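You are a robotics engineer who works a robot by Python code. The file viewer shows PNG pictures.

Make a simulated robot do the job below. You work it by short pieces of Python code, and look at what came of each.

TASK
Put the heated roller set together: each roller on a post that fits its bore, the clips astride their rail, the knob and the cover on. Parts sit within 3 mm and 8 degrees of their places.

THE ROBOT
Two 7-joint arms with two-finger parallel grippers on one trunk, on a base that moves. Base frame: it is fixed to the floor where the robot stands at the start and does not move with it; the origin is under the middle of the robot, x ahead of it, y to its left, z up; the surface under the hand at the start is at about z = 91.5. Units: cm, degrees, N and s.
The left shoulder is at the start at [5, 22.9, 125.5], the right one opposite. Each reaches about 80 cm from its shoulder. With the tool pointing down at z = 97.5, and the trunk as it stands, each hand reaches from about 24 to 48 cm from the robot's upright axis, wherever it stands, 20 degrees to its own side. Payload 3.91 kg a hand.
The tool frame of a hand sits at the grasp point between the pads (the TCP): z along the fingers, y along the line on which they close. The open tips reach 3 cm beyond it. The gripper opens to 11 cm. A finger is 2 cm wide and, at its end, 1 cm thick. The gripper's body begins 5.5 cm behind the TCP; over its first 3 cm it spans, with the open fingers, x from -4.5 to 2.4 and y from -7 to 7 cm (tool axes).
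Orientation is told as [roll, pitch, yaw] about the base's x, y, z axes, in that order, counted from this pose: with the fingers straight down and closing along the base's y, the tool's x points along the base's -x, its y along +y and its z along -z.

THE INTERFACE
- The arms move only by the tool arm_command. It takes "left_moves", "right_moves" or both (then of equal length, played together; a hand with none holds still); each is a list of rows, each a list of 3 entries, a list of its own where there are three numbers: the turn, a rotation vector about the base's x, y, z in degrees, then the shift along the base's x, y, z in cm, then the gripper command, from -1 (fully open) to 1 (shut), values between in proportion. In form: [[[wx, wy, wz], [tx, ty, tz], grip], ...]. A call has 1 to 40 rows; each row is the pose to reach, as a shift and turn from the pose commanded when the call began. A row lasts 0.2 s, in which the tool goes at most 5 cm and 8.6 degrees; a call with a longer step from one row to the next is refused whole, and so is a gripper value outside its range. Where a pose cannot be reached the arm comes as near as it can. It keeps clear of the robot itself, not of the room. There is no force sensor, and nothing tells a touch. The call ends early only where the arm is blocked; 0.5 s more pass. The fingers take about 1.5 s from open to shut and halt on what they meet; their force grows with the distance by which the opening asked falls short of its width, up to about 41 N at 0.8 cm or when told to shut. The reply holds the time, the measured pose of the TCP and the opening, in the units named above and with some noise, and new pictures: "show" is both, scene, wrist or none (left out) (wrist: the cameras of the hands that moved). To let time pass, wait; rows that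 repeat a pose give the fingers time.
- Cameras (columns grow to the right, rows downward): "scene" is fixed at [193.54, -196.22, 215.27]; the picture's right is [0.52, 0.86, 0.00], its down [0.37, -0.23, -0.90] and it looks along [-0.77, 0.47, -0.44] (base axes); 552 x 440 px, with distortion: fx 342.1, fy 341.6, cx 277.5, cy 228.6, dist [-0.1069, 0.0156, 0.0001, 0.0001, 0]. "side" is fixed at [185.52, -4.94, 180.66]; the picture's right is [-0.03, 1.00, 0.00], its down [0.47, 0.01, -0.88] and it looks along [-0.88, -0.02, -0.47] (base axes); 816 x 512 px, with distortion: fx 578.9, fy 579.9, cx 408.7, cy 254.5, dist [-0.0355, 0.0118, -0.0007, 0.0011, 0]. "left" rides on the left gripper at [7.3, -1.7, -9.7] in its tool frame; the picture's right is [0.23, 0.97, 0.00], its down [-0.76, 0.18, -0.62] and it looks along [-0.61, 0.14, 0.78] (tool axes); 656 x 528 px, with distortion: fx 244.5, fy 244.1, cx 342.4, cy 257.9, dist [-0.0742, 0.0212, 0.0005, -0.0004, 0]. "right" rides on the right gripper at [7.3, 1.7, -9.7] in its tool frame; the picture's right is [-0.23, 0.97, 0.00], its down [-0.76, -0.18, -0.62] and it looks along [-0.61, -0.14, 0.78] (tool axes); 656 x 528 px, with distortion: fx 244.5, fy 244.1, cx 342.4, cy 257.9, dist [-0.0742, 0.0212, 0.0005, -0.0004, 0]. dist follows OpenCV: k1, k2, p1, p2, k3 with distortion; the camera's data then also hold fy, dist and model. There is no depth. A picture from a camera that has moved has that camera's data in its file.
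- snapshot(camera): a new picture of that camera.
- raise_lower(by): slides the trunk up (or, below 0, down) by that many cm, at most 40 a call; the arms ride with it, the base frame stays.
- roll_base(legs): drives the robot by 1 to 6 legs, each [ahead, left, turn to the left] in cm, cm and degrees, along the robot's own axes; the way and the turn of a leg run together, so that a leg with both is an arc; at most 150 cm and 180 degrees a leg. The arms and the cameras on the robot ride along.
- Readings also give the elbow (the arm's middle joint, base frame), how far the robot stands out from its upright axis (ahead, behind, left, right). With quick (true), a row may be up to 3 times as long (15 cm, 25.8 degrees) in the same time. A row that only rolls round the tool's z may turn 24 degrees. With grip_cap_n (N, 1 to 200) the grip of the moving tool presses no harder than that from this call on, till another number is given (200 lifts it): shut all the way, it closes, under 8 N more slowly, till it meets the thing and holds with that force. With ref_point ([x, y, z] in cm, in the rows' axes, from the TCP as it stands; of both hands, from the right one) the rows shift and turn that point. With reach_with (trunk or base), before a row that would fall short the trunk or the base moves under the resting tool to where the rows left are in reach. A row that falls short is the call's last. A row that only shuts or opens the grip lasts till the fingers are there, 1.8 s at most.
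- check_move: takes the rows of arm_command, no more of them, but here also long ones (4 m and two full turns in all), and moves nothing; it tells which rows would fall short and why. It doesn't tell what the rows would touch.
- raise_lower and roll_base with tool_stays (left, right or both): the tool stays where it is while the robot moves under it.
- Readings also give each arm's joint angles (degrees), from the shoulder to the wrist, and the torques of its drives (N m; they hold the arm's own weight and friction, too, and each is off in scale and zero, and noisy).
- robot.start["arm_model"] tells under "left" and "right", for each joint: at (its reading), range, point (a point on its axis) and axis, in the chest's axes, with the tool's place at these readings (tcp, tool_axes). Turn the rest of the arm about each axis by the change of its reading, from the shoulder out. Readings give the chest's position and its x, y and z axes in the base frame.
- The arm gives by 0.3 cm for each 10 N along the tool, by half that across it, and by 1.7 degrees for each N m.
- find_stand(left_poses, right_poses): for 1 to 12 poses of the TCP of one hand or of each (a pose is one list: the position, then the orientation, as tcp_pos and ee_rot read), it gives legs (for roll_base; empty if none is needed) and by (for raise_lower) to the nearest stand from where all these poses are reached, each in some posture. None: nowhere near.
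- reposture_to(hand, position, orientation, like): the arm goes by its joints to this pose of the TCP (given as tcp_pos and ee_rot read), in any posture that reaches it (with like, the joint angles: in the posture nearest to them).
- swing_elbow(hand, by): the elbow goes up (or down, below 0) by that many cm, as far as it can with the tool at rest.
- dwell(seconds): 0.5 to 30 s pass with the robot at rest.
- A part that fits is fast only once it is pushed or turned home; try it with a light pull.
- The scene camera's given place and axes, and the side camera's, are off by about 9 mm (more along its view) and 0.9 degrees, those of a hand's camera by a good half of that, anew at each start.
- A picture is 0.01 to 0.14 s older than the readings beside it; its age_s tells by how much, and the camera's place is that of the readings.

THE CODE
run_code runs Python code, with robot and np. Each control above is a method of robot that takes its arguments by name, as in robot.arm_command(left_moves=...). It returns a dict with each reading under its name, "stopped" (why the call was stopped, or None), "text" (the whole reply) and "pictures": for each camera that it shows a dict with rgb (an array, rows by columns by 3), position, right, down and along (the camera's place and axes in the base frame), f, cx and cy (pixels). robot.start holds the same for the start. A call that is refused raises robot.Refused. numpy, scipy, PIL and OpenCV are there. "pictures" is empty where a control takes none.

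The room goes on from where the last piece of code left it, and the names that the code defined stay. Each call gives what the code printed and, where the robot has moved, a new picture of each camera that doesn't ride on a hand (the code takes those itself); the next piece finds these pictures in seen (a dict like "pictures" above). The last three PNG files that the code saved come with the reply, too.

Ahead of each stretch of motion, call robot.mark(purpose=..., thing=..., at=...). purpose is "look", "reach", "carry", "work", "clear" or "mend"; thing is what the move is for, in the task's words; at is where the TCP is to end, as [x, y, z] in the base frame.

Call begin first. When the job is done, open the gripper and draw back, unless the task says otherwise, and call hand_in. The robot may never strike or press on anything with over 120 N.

Request:
begin()

```text
The code runs in /workdir/runs/start0.
t: 0.0
left_tcp_pos: [31.91, 26.74, 124.27]
left_ee_rot: [0.0, 0.0, -0.1]
left_grip_width: 10.99
left_joint angles: [-8.1, 127.9, 31.1, 123.3, -48.2, 84.4, -135.5]
left_joint torques: [6.09, 5.97, 4.1, -3.78, -0.01, 0.02, -0.02]
left_elbow: [9.41, 46.67, 144.67]
right_tcp_pos: [41.64, -2.92, 127.85]
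right_ee_rot: [0.0, 0.0, 0.0]
right_grip_width: 11.01
right_joint angles: [111.9, 17.0, -78.8, 87.6, -68.8, 107.6, -103.9]
right_joint torques: [12.96, 1.52, 5.99, -1.14, 0.1, -0.05, 0.03]
right_elbow: [32.94, -29.97, 137.03]
trunk travel left (down, up): [-47.5, 2.8]
robot x, y, heading: [0.01, 0.24, 0.1]
stands out: [46.1, 29.5, 54.1, 36.4]
chest position: [-0.11, 0.07, 125.58]
chest axes: [[1.0, 0.0, 0.0], [0.0, 1.0, 0.0], [0.0, 0.0, 1.0]]
at 0 s; pictures: scene, side
```

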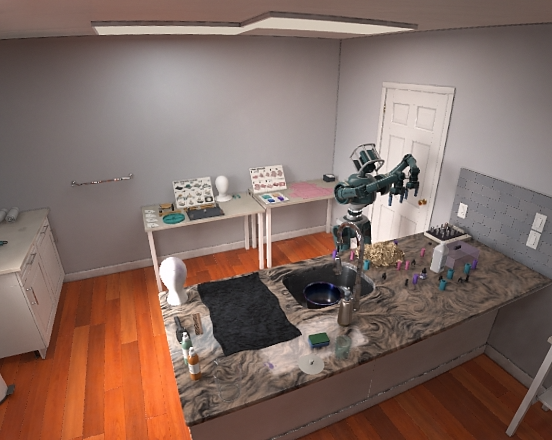

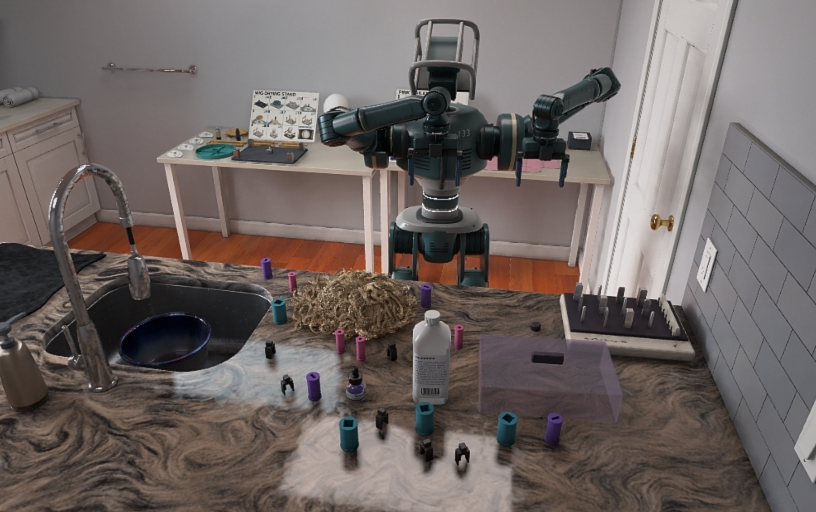

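```python
import numpy as np, cv2, json
from PIL import Image
print(robot.start.keys())
for k,v in robot.start.items():
    if k not in('pictures','text'): print(k,v)
P={}
for c in ['scene','side','left','right']:
    r=robot.snapshot(camera=c)
    p=r['pictures'][c]; P[c]=p
    print(c,{k:v for k,v in p.items() if k!='rgb'})
def save(a,name,s=1,box=None):
    if box is not None: a=a[box[1]:box[3],box[0]:box[2]]
    im=Image.fromarray(np.ascontiguousarray(a))
    if s!=1: im=im.resize((int(im.width*s),int(im.height*s)),Image.LANCZOS)
    im.save(name)
save(P['left']['rgb'],'l0.png',2)
save(P['right']['rgb'],'r0.png',2)
save(P['side']['rgb'],'s0.png',3,(240,230,720,490))
```

```text
dict_keys(['stopped', 'text', 't', 'left_tcp_pos', 'left_ee_rot', 'left_grip_width', 'left_joint angles', 'left_joint torques', 'left_elbow', 'right_tcp_pos', 'right_ee_rot', 'right_grip_width', 'right_joint angles', 'right_joint torques', 'right_elbow', 'trunk travel left (down, up)', 'robot x, y, heading', 'stands out', 'chest position', 'chest axes', 'pictures', 'arm_model'])
stopped None
t 0.0
left_tcp_pos [31.91, 26.74, 124.27]
left_ee_rot [0.0, 0.0, -0.1]
left_grip_width 10.99
left_joint angles [-8.1, 127.9, 31.1, 123.3, -48.2, 84.4, -135.5]
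left_joint torques [6.09, 5.97, 4.1, -3.78, -0.01, 0.02, -0.02]
left_elbow [9.41, 46.67, 144.67]
right_tcp_pos [41.64, -2.92, 127.85]
right_ee_rot [0.0, 0.0, 0.0]
right_grip_width 11.01
right_joint angles [111.9, 17.0, -78.8, 87.6, -68.8, 107.6, -103.9]
right_joint torques [12.96, 1.52, 5.99, -1.14, 0.1, -0.05, 0.03]
right_elbow [32.94, -29.97, 137.03]
trunk travel left (down, up) [-47.5, 2.8]
robot x, y, heading [0.01, 0.24, 0.1]
stands out [46.1, 29.5, 54.1, 36.4]
chest position [-0.11, 0.07, 125.58]
chest axes [[1.0, 0.0, 0.0], [0.0, 1.0, 0.0], [0.0, 0.0, 1.0]]
arm_model {'left': {'at': [-8.08, 127.88, 31.08, 123.27, -48.19, 84.43, -135.47], 'range': [[-66.0, 170.0], [-23.0, 147.0], [-147.0, 147.0], [2.0, 144.0], [-164.0, 164.0], [-115.0, 115.0], [-172.0, 172.0]], 'point': [[5.0, 16.46, 0.0], [5.0, 22.9, 0.0], [5.8, 30.24, 5.65], [9.49, 46.73, 19.41], [17.44, 41.0, 19.81], [31.91, 26.77, 17.83], [31.91, 26.77, 12.33]], 'axis': [[0.0, -1.0, 0.0], [0.9901, 0.0, -0.1406], [-0.0864, -0.7893, -0.608], [0.416, 0.5259, -0.7418], [-0.7095, 0.698, 0.0969], [0.7013, 0.7129, 0.0001], [-0.0002, 0.0001, 1.0]], 'slides': [False, False, False, False, False, False, False], 'tcp': [31.91, 26.77, -1.17], 'tool_axes': [[-1.0, 0.0, -0.0002], [0.0, 1.0, -0.0001], [0.0002, -0.0001, -1.0]]}, 'right': {'at': [111.95, 16.97, -78.83, 87.59, -68.75, 107.57, -103.92], 'range': [[-66.0, 170.0], [-23.0, 147.0], [-147.0, 147.0], [2.0, 144.0], [-164.0, 164.0], [-115.0, 115.0], [-172.0, 172.0]], 'point': [[5.0, -16.46, 0.0], [5.0, -22.9, 0.0], [13.25, -25.62, 3.32], [32.89, -30.07, 11.65], [36.86, -21.85, 15.24], [41.56, -2.98, 21.39], [41.55, -2.98, 15.89]], 'axis': [[0.0, -1.0, 0.0], [0.3737, 0.0, -0.9275], [0.8871, -0.2919, 0.3574], [-0.4191, -0.1853, 0.8888], [0.2304, 0.9252, 0.3015], [-0.9704, 0.2415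, 0.0005], [-0.0005, -0.0002, -1.0]], 'slides': [False, False, False, False, False, False, False], 'tcp': [41.55, -2.98, 2.39], 'tool_axes': [[-1.0, 0.0009, 0.0005], [0.0009, 1.0, -0.0002], [-0.0005, -0.0002, -1.0]]}}
scene {'position': array([ 193.54, -196.22,  215.27]), 'right': array([0.517, 0.856, 0.   ]), 'down': array([ 0.373 , -0.2253, -0.9001]), 'along': array([-0.7704,  0.4653, -0.4358]), 'f': 342.1, 'cx': 277.5, 'cy': 228.6, 'fy': 341.6, 'dist': array([-1.069e-01,  1.560e-02,  1.000e-04,  1.000e-04,  0.000e+00]), 'model': 'radial', 'age_s': 0.025}
side {'position': array([185.52,  -4.94, 180.66]), 'right': array([-0.0261,  0.9997,  0.    ]), 'down': array([ 0.4741,  0.0124, -0.8804]), 'along': array([-0.8801, -0.0229, -0.4742]), 'f': 578.9, 'cx': 408.7, 'cy': 254.5, 'fy': 579.9, 'dist': array([-0.0355,  0.0118, -0.0007,  0.0011,  0.    ]), 'model': 'radial', 'age_s': 0.019}
left {'position': array([ 24.45,  25.08, 133.94]), 'right': array([-2.286e-01,  9.735e-01, -9.000e-04]), 'down': array([0.7617, 0.1794, 0.6225]), 'along': array([ 0.6062,  0.1416, -0.7826]), 'f': 244.5, 'cx': 342.4, 'cy': 257.9, 'fy': 244.1, 'dist': array([-0.0742,  0.0212,  0.0005, -0.0004,  0.    ]), 'model': 'radial', 'age_s': 0.016}
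right {'position': array([ 34.27,  -1.22, 137.71]), 'right': array([ 0.2283,  0.9736, -0.0014]), 'down': array([ 0.7622, -0.1778,  0.6224]), 'along': array([ 0.6057, -0.1433, -0.7827]), 'f': 244.5, 'cx': 342.4, 'cy': 257.9, 'fy': 244.1, 'dist': array([-0.0742,  0.0212,  0.0005, -0.0004,  0.    ]), 'model': 'radial', 'age_s': 0.022}
at 0 s; pictures: l0.png, r0.png, s0.png
```

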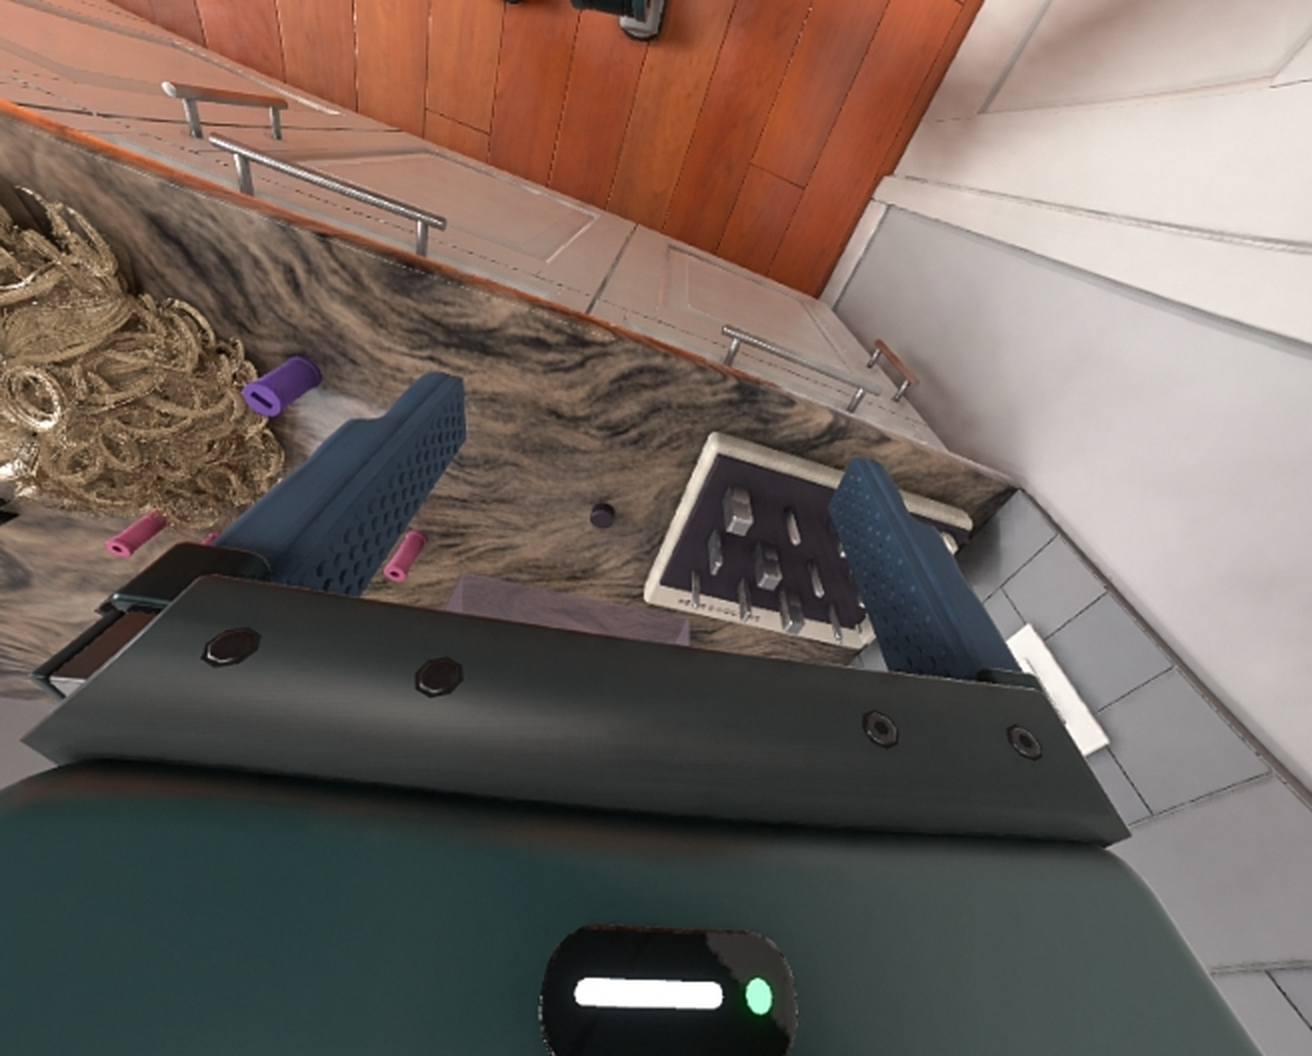

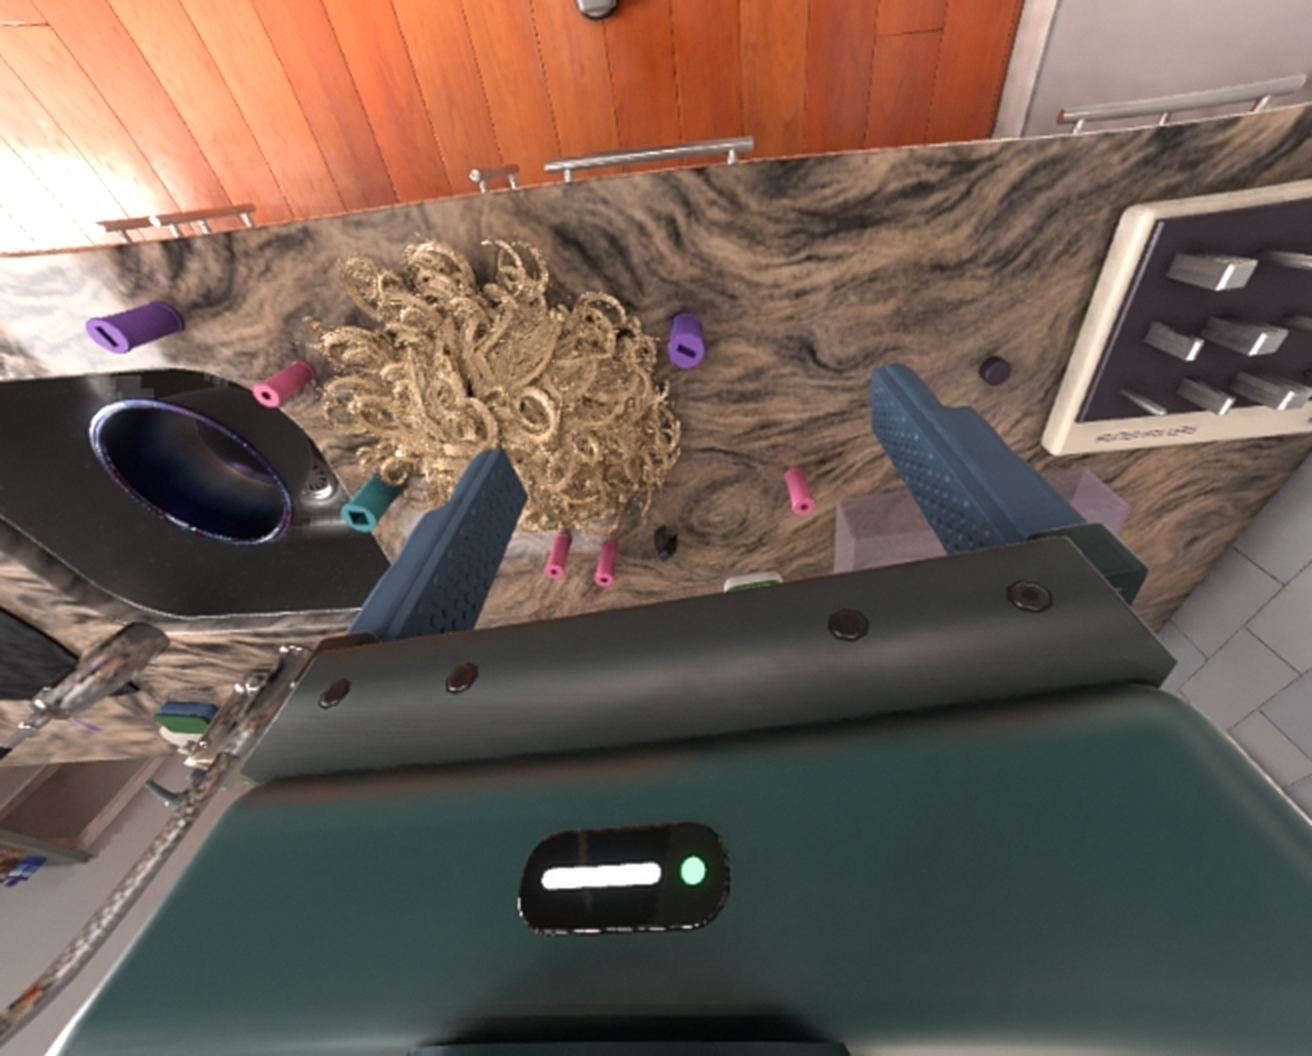

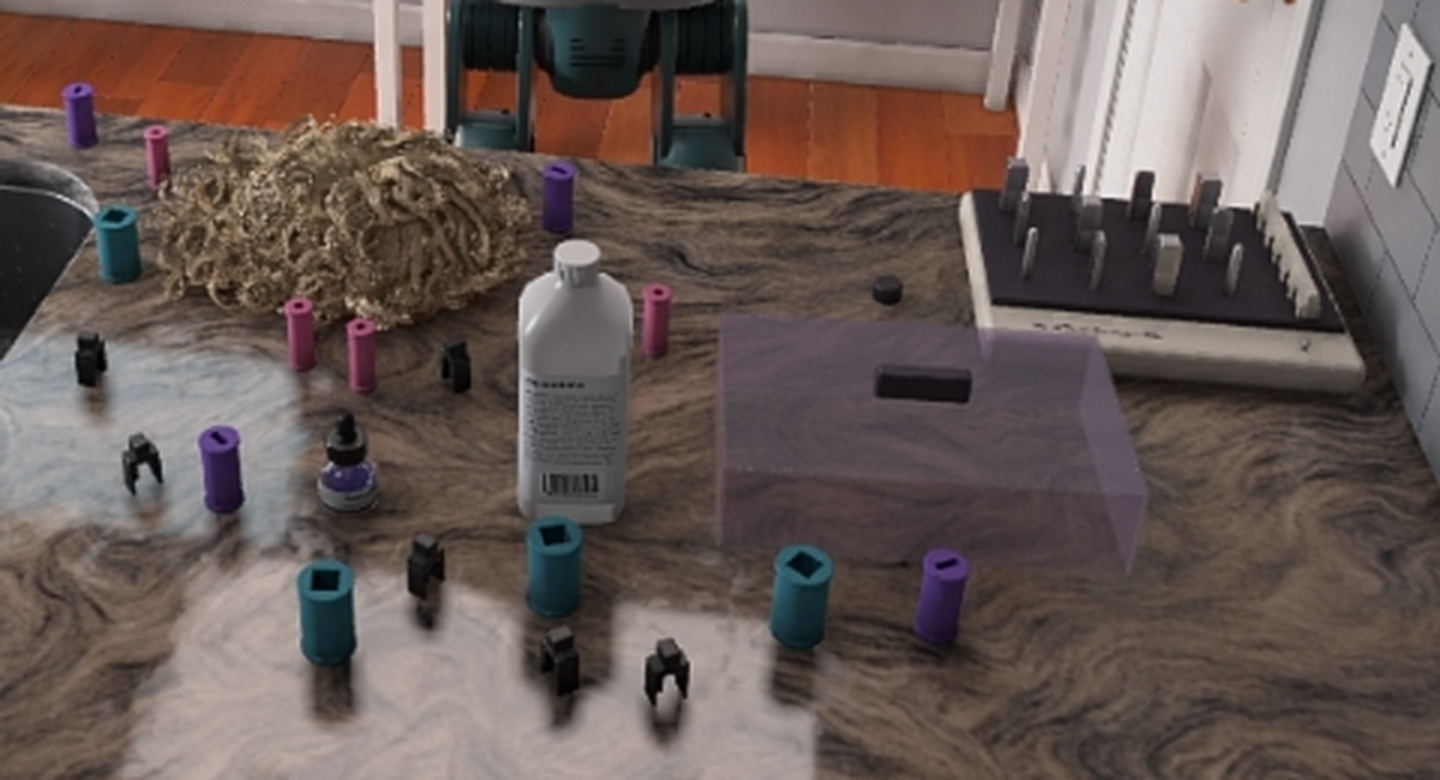

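```python
def snap(c,n=4):
    acc=None; poss=[]
    for i in range(n):
        r=robot.snapshot(camera=c); p=dict(r['pictures'][c])
        a=p['rgb'].astype(np.float32)
        acc=a if acc is None else acc+a
        poss.append(np.r_[p['position'],p['right'],p['down'],p['along']])
    p['rgb']=np.clip(acc/n+0.5,0,255).astype(np.uint8); p['f32']=acc/n
    m=np.mean(poss,0)
    p['position']=m[:3];p['right']=m[3:6];p['down']=m[6:9];p['along']=m[9:]
    p['sd']=np.std(poss,0)
    p['r']={k:v for k,v in r.items() if k!='pictures'}
    return p
import time
t0=time.time()
for c in ['scene','side','left','right']:
    P[c]=snap(c,8); print(c,P[c]['sd'].round(4))
print(time.time()-t0)
print(P['left']['r'])
def gam(a,g=0.6): return (255*(np.asarray(a,float)/255)**g).astype(np.uint8)
save(gam(P['side']['f32']),'s0.png',9,(545,270,705,370))
save(gam(P['left']['f32']),'l0.png',7,(310,200,500,340))
save(gam(P['scene']['f32']),'r0.png',8,(350,210,510,310))
P0=dict(P)
```

```text
scene [0. 0. 0. 0. 0. 0. 0. 0. 0. 0. 0. 0.]
side [0. 0. 0. 0. 0. 0. 0. 0. 0. 0. 0. 0.]
left [0. 0. 0. 0. 0. 0. 0. 0. 0. 0. 0. 0.]
right [0. 0. 0. 0. 0. 0. 0. 0. 0. 0. 0. 0.]
19.081976175308228
{'stopped': None, 'text': 'taken', 'taken': ''}
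at 0 s; pictures: s0.png, l0.png, r0.png
```

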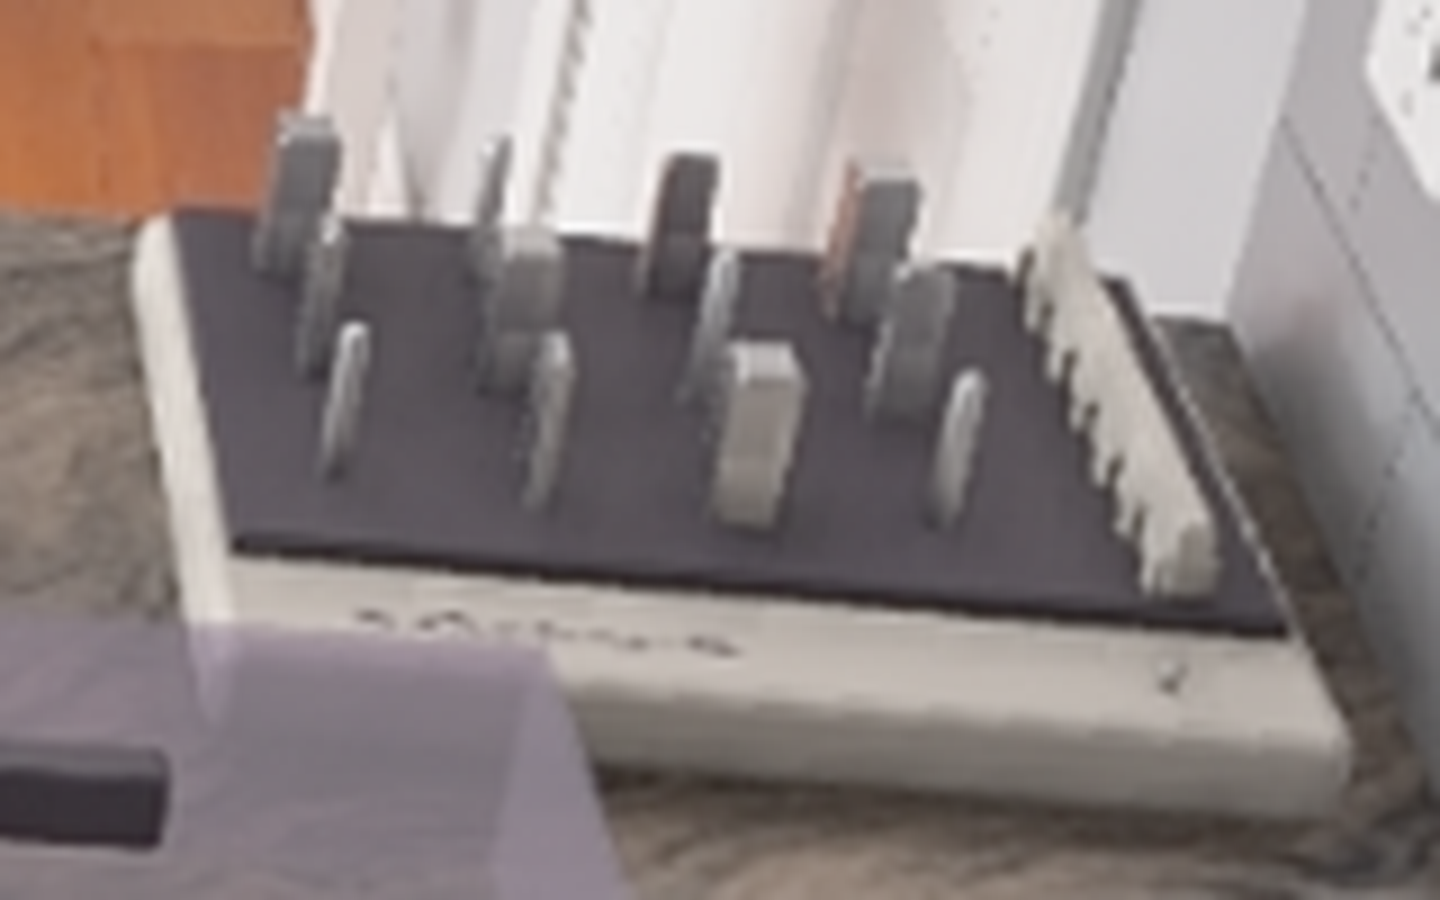

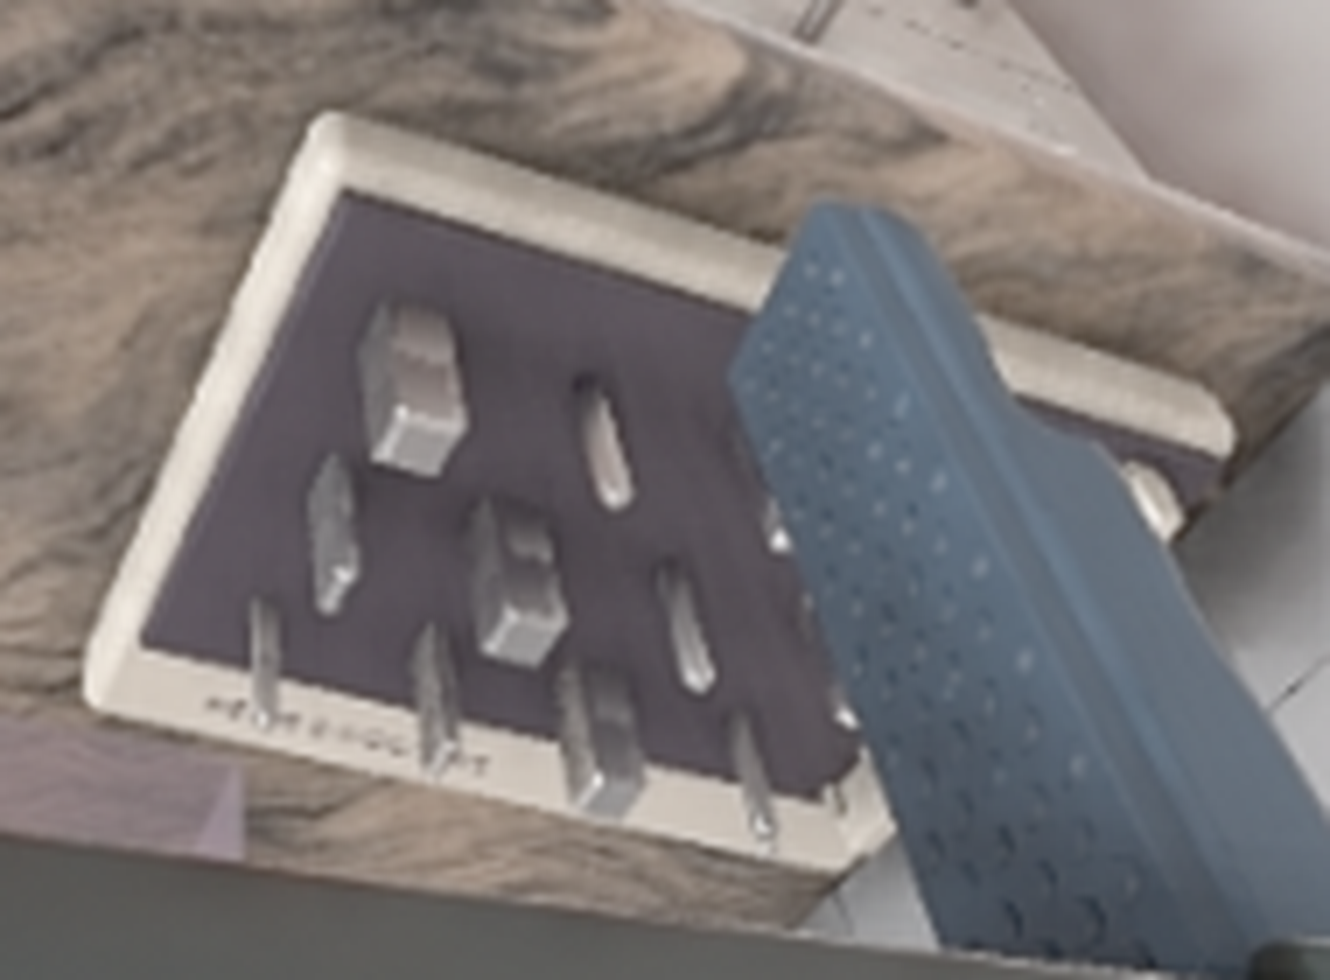

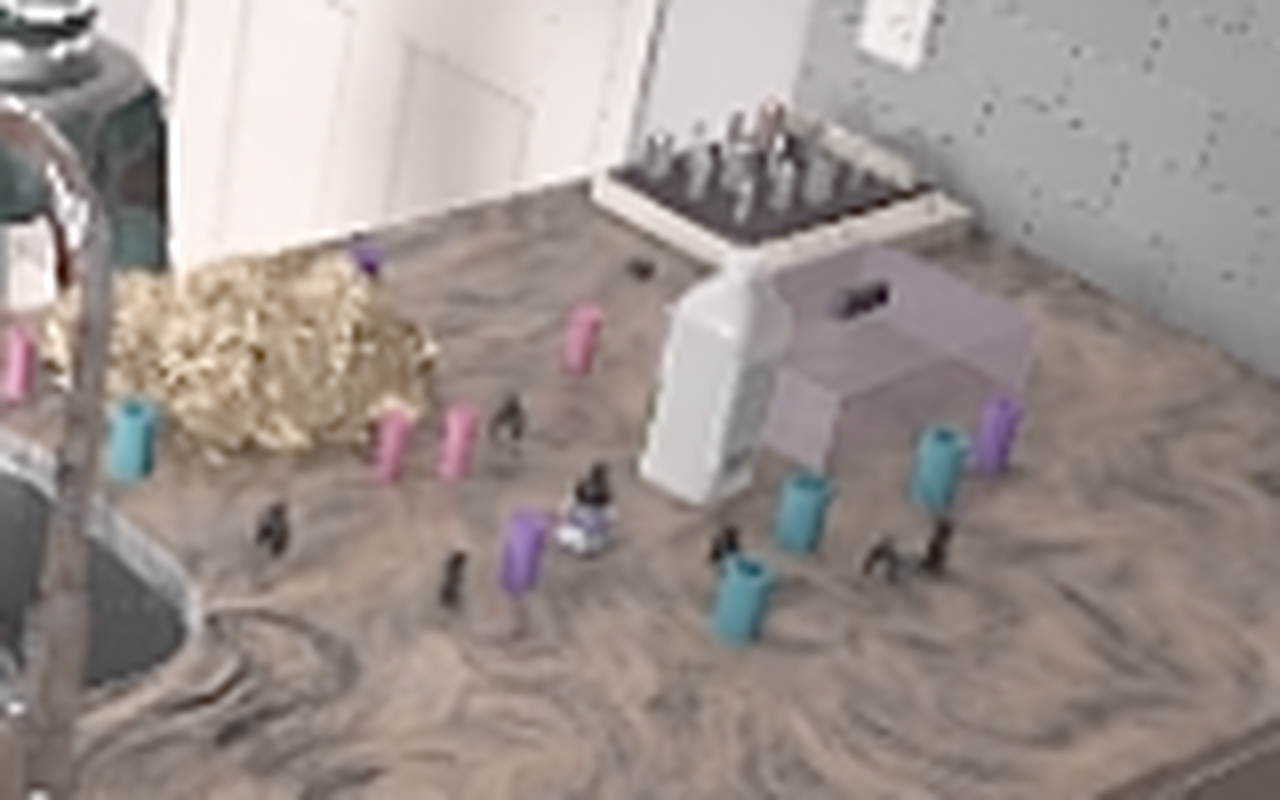

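```python
from scipy.spatial.transform import Rotation as Rot
from scipy.optimize import least_squares
def Kof(p): return np.array([[p['f'],0,p['cx']],[0,p['fy'],p['cy']],[0,0,1.]])
def Rof(p):
    M=np.array([p['right'],p['down'],p['along']],float); U,S,Vt=np.linalg.svd(M); return U@Vt
def proj(p,X):
    X=np.atleast_2d(np.asarray(X,float)); Y=(X-p['position'])@Rof(p).T
    x=Y[:,0]/Y[:,2]; y=Y[:,1]/Y[:,2]; k1,k2,p1,p2,k3=p['dist']; r2=x*x+y*y
    d=1+k1*r2+k2*r2*r2+k3*r2**3
    xd=x*d+2*p1*x*y+p2*(r2+2*x*x); yd=y*d+p1*(r2+2*y*y)+2*p2*x*y
    return np.c_[p['f']*xd+p['cx'],p['fy']*yd+p['cy']]
def ray(p,uv):
    uv=np.atleast_2d(np.asarray(uv,float))
    n=cv2.undistortPointsIter(uv.reshape(-1,1,2),Kof(p),np.asarray(p['dist'],float),None,None,(cv2.TERM_CRITERIA_COUNT|cv2.TERM_CRITERIA_EPS,50,1e-10)).reshape(-1,2)
    d=np.c_[n,np.ones(len(n))]@Rof(p); return d/np.linalg.norm(d,axis=1)[:,None]
def onz(p,uv,z):
    d=ray(p,uv); t=(z-p['position'][2])/d[:,2]; return p['position']+d*t[:,None]
def tri(obs):
    A=np.zeros((3,3));b=np.zeros(3)
    for p,uv in obs:
        d=ray(p,uv)[0]; M=np.eye(3)-np.outer(d,d); A+=M; b+=M@p['position']
    X=np.linalg.solve(A,b); return X,[ (proj(p,X)[0]-uv).round(1) for p,uv in obs]
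def ortho(p,z,x0,x1,y0,y1,s=10):
    # top view: up = +x, left = +y
    xs=x1-(np.arange(int((x1-x0)*s))+.5)/s; ys=y1-(np.arange(int((y1-y0)*s))+.5)/s
    X,Y=np.meshgrid(xs,ys,indexing='ij'); W=np.c_[X.ravel(),Y.ravel(),np.full(X.size,z)]
    uv=proj(p,W).astype(np.float32); Yc=(W-p['position'])@Rof(p).T
    uv[(Yc[:,2]<=0)|(np.hypot(Yc[:,0],Yc[:,1])>2.2*Yc[:,2])]=-1
    uv=uv.reshape(X.shape+(2,))
    return cv2.remap(p.get('f32',p['rgb']).astype(np.float32),uv[...,0],uv[...,1],cv2.INTER_CUBIC).clip(0,255).astype(np.uint8)
def grid(img,x0,x1,y0,y1,s,step=10):
    img=img.copy()
    for x in np.arange(np.ceil(x0/step)*step,x1,step):
        v=int((x1-x)*s); cv2.line(img,(0,v),(img.shape[1],v),(0,255,0),1); cv2.putText(img,'x%g'%x,(2,v-2),0,.45,(255,255,0),1)
    for y in np.arange(np.ceil(y0/step)*step,y1,step):
        u=int((y1-y)*s); cv2.line(img,(u,0),(u,img.shape[0]),(0,255,0),1); cv2.putText(img,'y%g'%y,(u+2,12),0,.45,(255,255,0),1)
    return img
B=(20,125,-70,75)
save(grid(gam(ortho(P['side'],91.5,*B,s=9)),*B,9),'o1.png')
save(grid(gam(ortho(P['right'],91.5,*B,s=9)),*B,9),'o2.png')
save(grid(gam(ortho(P['scene'],91.5,*B,s=9)),*B,9),'o3.png')
```

```text
at 0 s; pictures: o1.png, o2.png, o3.png
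```

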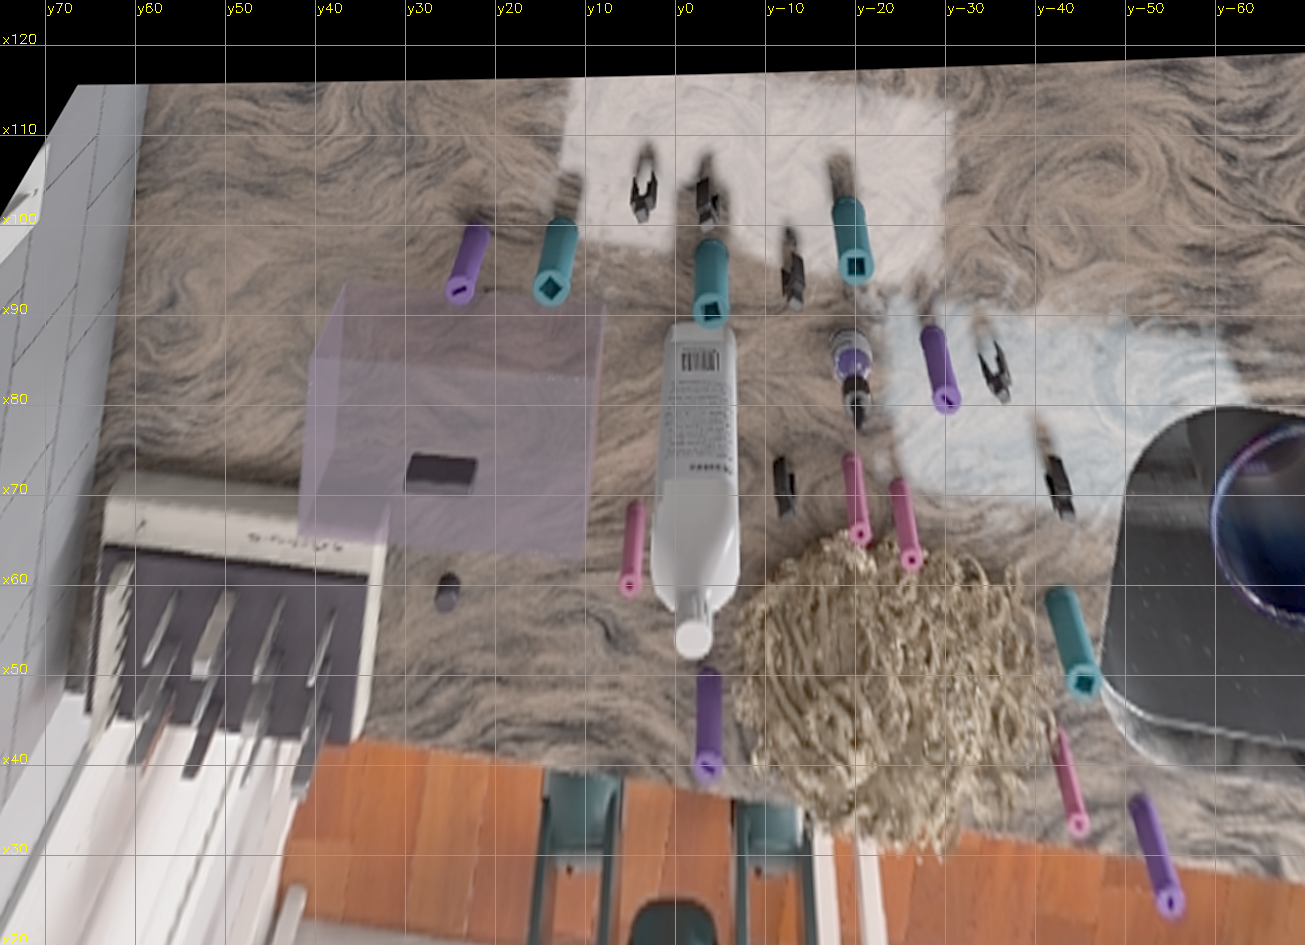

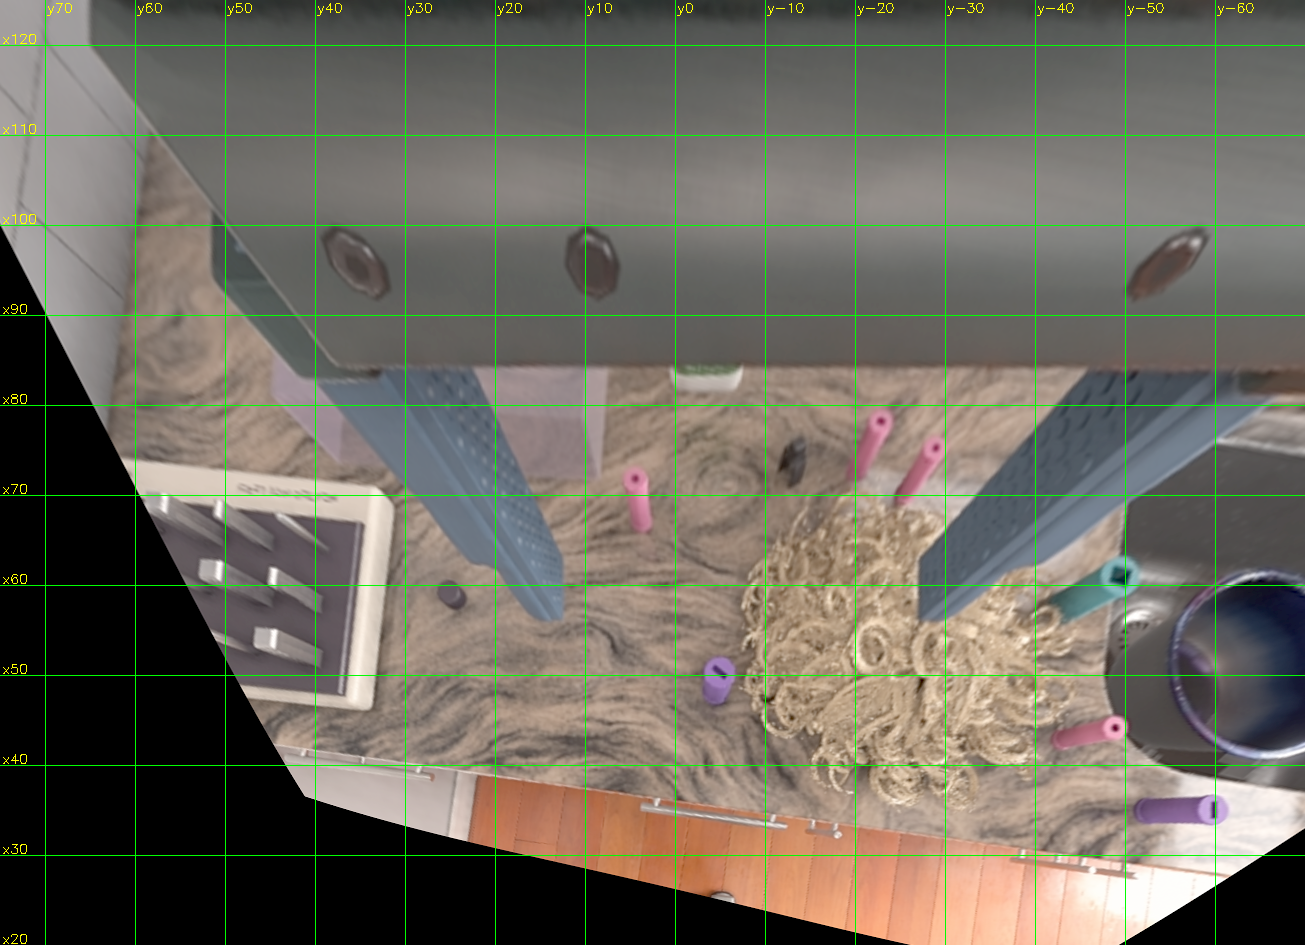

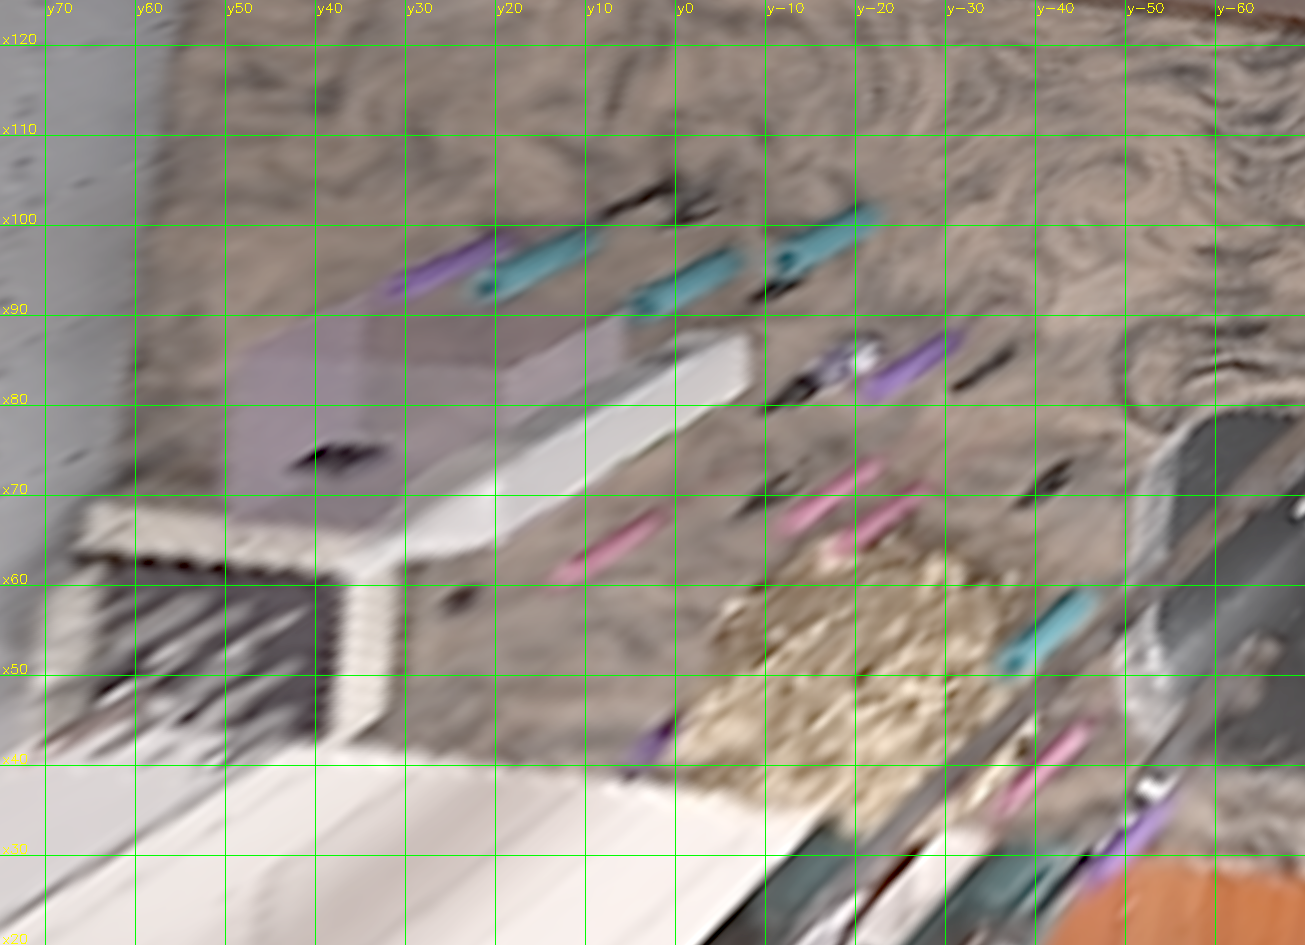

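```python
print(onz(P['right'],[(298,9)],3), onz(P['left'],[(322,19),(300,5)],3))
def fs(l=None,r=None):
    kw={}
    if l is not None: kw['left_poses']=l
    if r is not None: kw['right_poses']=r
    try:
        q=robot.find_stand(**kw); return q['text']
    except Exception as e: return 'ERR '+str(e)
for nm,p in [('post',[58,50,103]),('c6',[105,3.5,96]),('teal2',[101,-19,97]),('pur3',[87.5,-28.5,97]),('cover',[83,22,101]),('pink2',[73,-20,97]),('pur4',[99,22,97])]:
    print(nm,'L down',fs(l=[p+[0,0,0]]))
    print(nm,'R down',fs(r=[p+[0,0,0]]))
    print(nm,'L 45',fs(l=[p+[0,-45,0]]))
    print(nm,'R 45',fs(r=[p+[0,-45,0]]))
save(gam(P['scene']['f32'],.7),'o1.png',2.6)
save(gam(P['side']['f32'],.7),'o2.png',4,(300,0,660,300))
B=(-150,300,-300,150)
save(grid(gam(ortho(P['scene'],0,*B,s=2.5)),*B,2.5,50),'o3.png')
```

```text
[[  9.74676712 -13.95396547   3.        ]] [[ 9.39125106 13.14109161  3.        ]
 [ 7.30880269  4.0859241   3.        ]]
post L down legs: [[7.5, 15.0, 0.0]]
by: 0.0
post R down legs: [[7.5, 37.5, 0.0], [0.0, 0.0, 30.0]]
by: 0.0
post L 45 legs: []
by: 0.0
post R 45 legs: [[7.5, 37.5, 0.0]]
by: 0.0
c6 L down legs: None
by: None
c6 R down legs: None
by: None
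c6 L 45 legs: None
by: None
c6 R 45 legs: None
by: None
teal2 L down legs: None
by: None
teal2 R down legs: None
by: None
teal2 L 45 legs: None
by: None
teal2 R 45 legs: None
by: None
pur3 L down legs: None
by: None
pur3 R down legs: None
by: None
pur3 L 45 legs: [[0.0, -30.0, 0.0], [0.0, 0.0, -60.0]]
by: -10.0
pur3 R 45 legs: [[7.5, 7.5, 0.0], [0.0, 0.0, 30.0]]
by: -10.0
cover L down legs: [[7.5, 7.5, 0.0], [0.0, 0.0, -60.0]]
by: 0.0
cover R down legs: [[7.5, 22.5, 0.0], [0.0, 0.0, 60.0]]
by: 0.0
cover L 45 legs: [[7.5, 7.5, 0.0], [0.0, 0.0, -30.0]]
by: 0.0
cover R 45 legs: [[7.5, 30.0, 0.0], [0.0, 0.0, 30.0]]
by: 0.0
pink2 L down legs: [[7.5, 7.5, 0.0], [0.0, 0.0, -90.0]]
by: 0.0
pink2 R down legs: [[7.5, 7.5, 0.0], [0.0, 0.0, 60.0]]
by: 0.0
pink2 L 45 legs: [[0.0, 0.0, -60.0]]
by: 0.0
pink2 R 45 legs: [[7.5, 7.5, 0.0]]
by: -10.0
pur4 L down legs: None
by: None
pur4 R down legs: None
by: None
pur4 L 45 legs: [[7.5, 7.5, 0.0], [0.0, 0.0, -60.0]]
by: -10.0
pur4 R 45 legs: [[7.5, 22.5, 0.0], [0.0, 0.0, 60.0]]
by: -10.0
at 0 s; pictures: scene, side, o1.png, o2.png, o3.png
```

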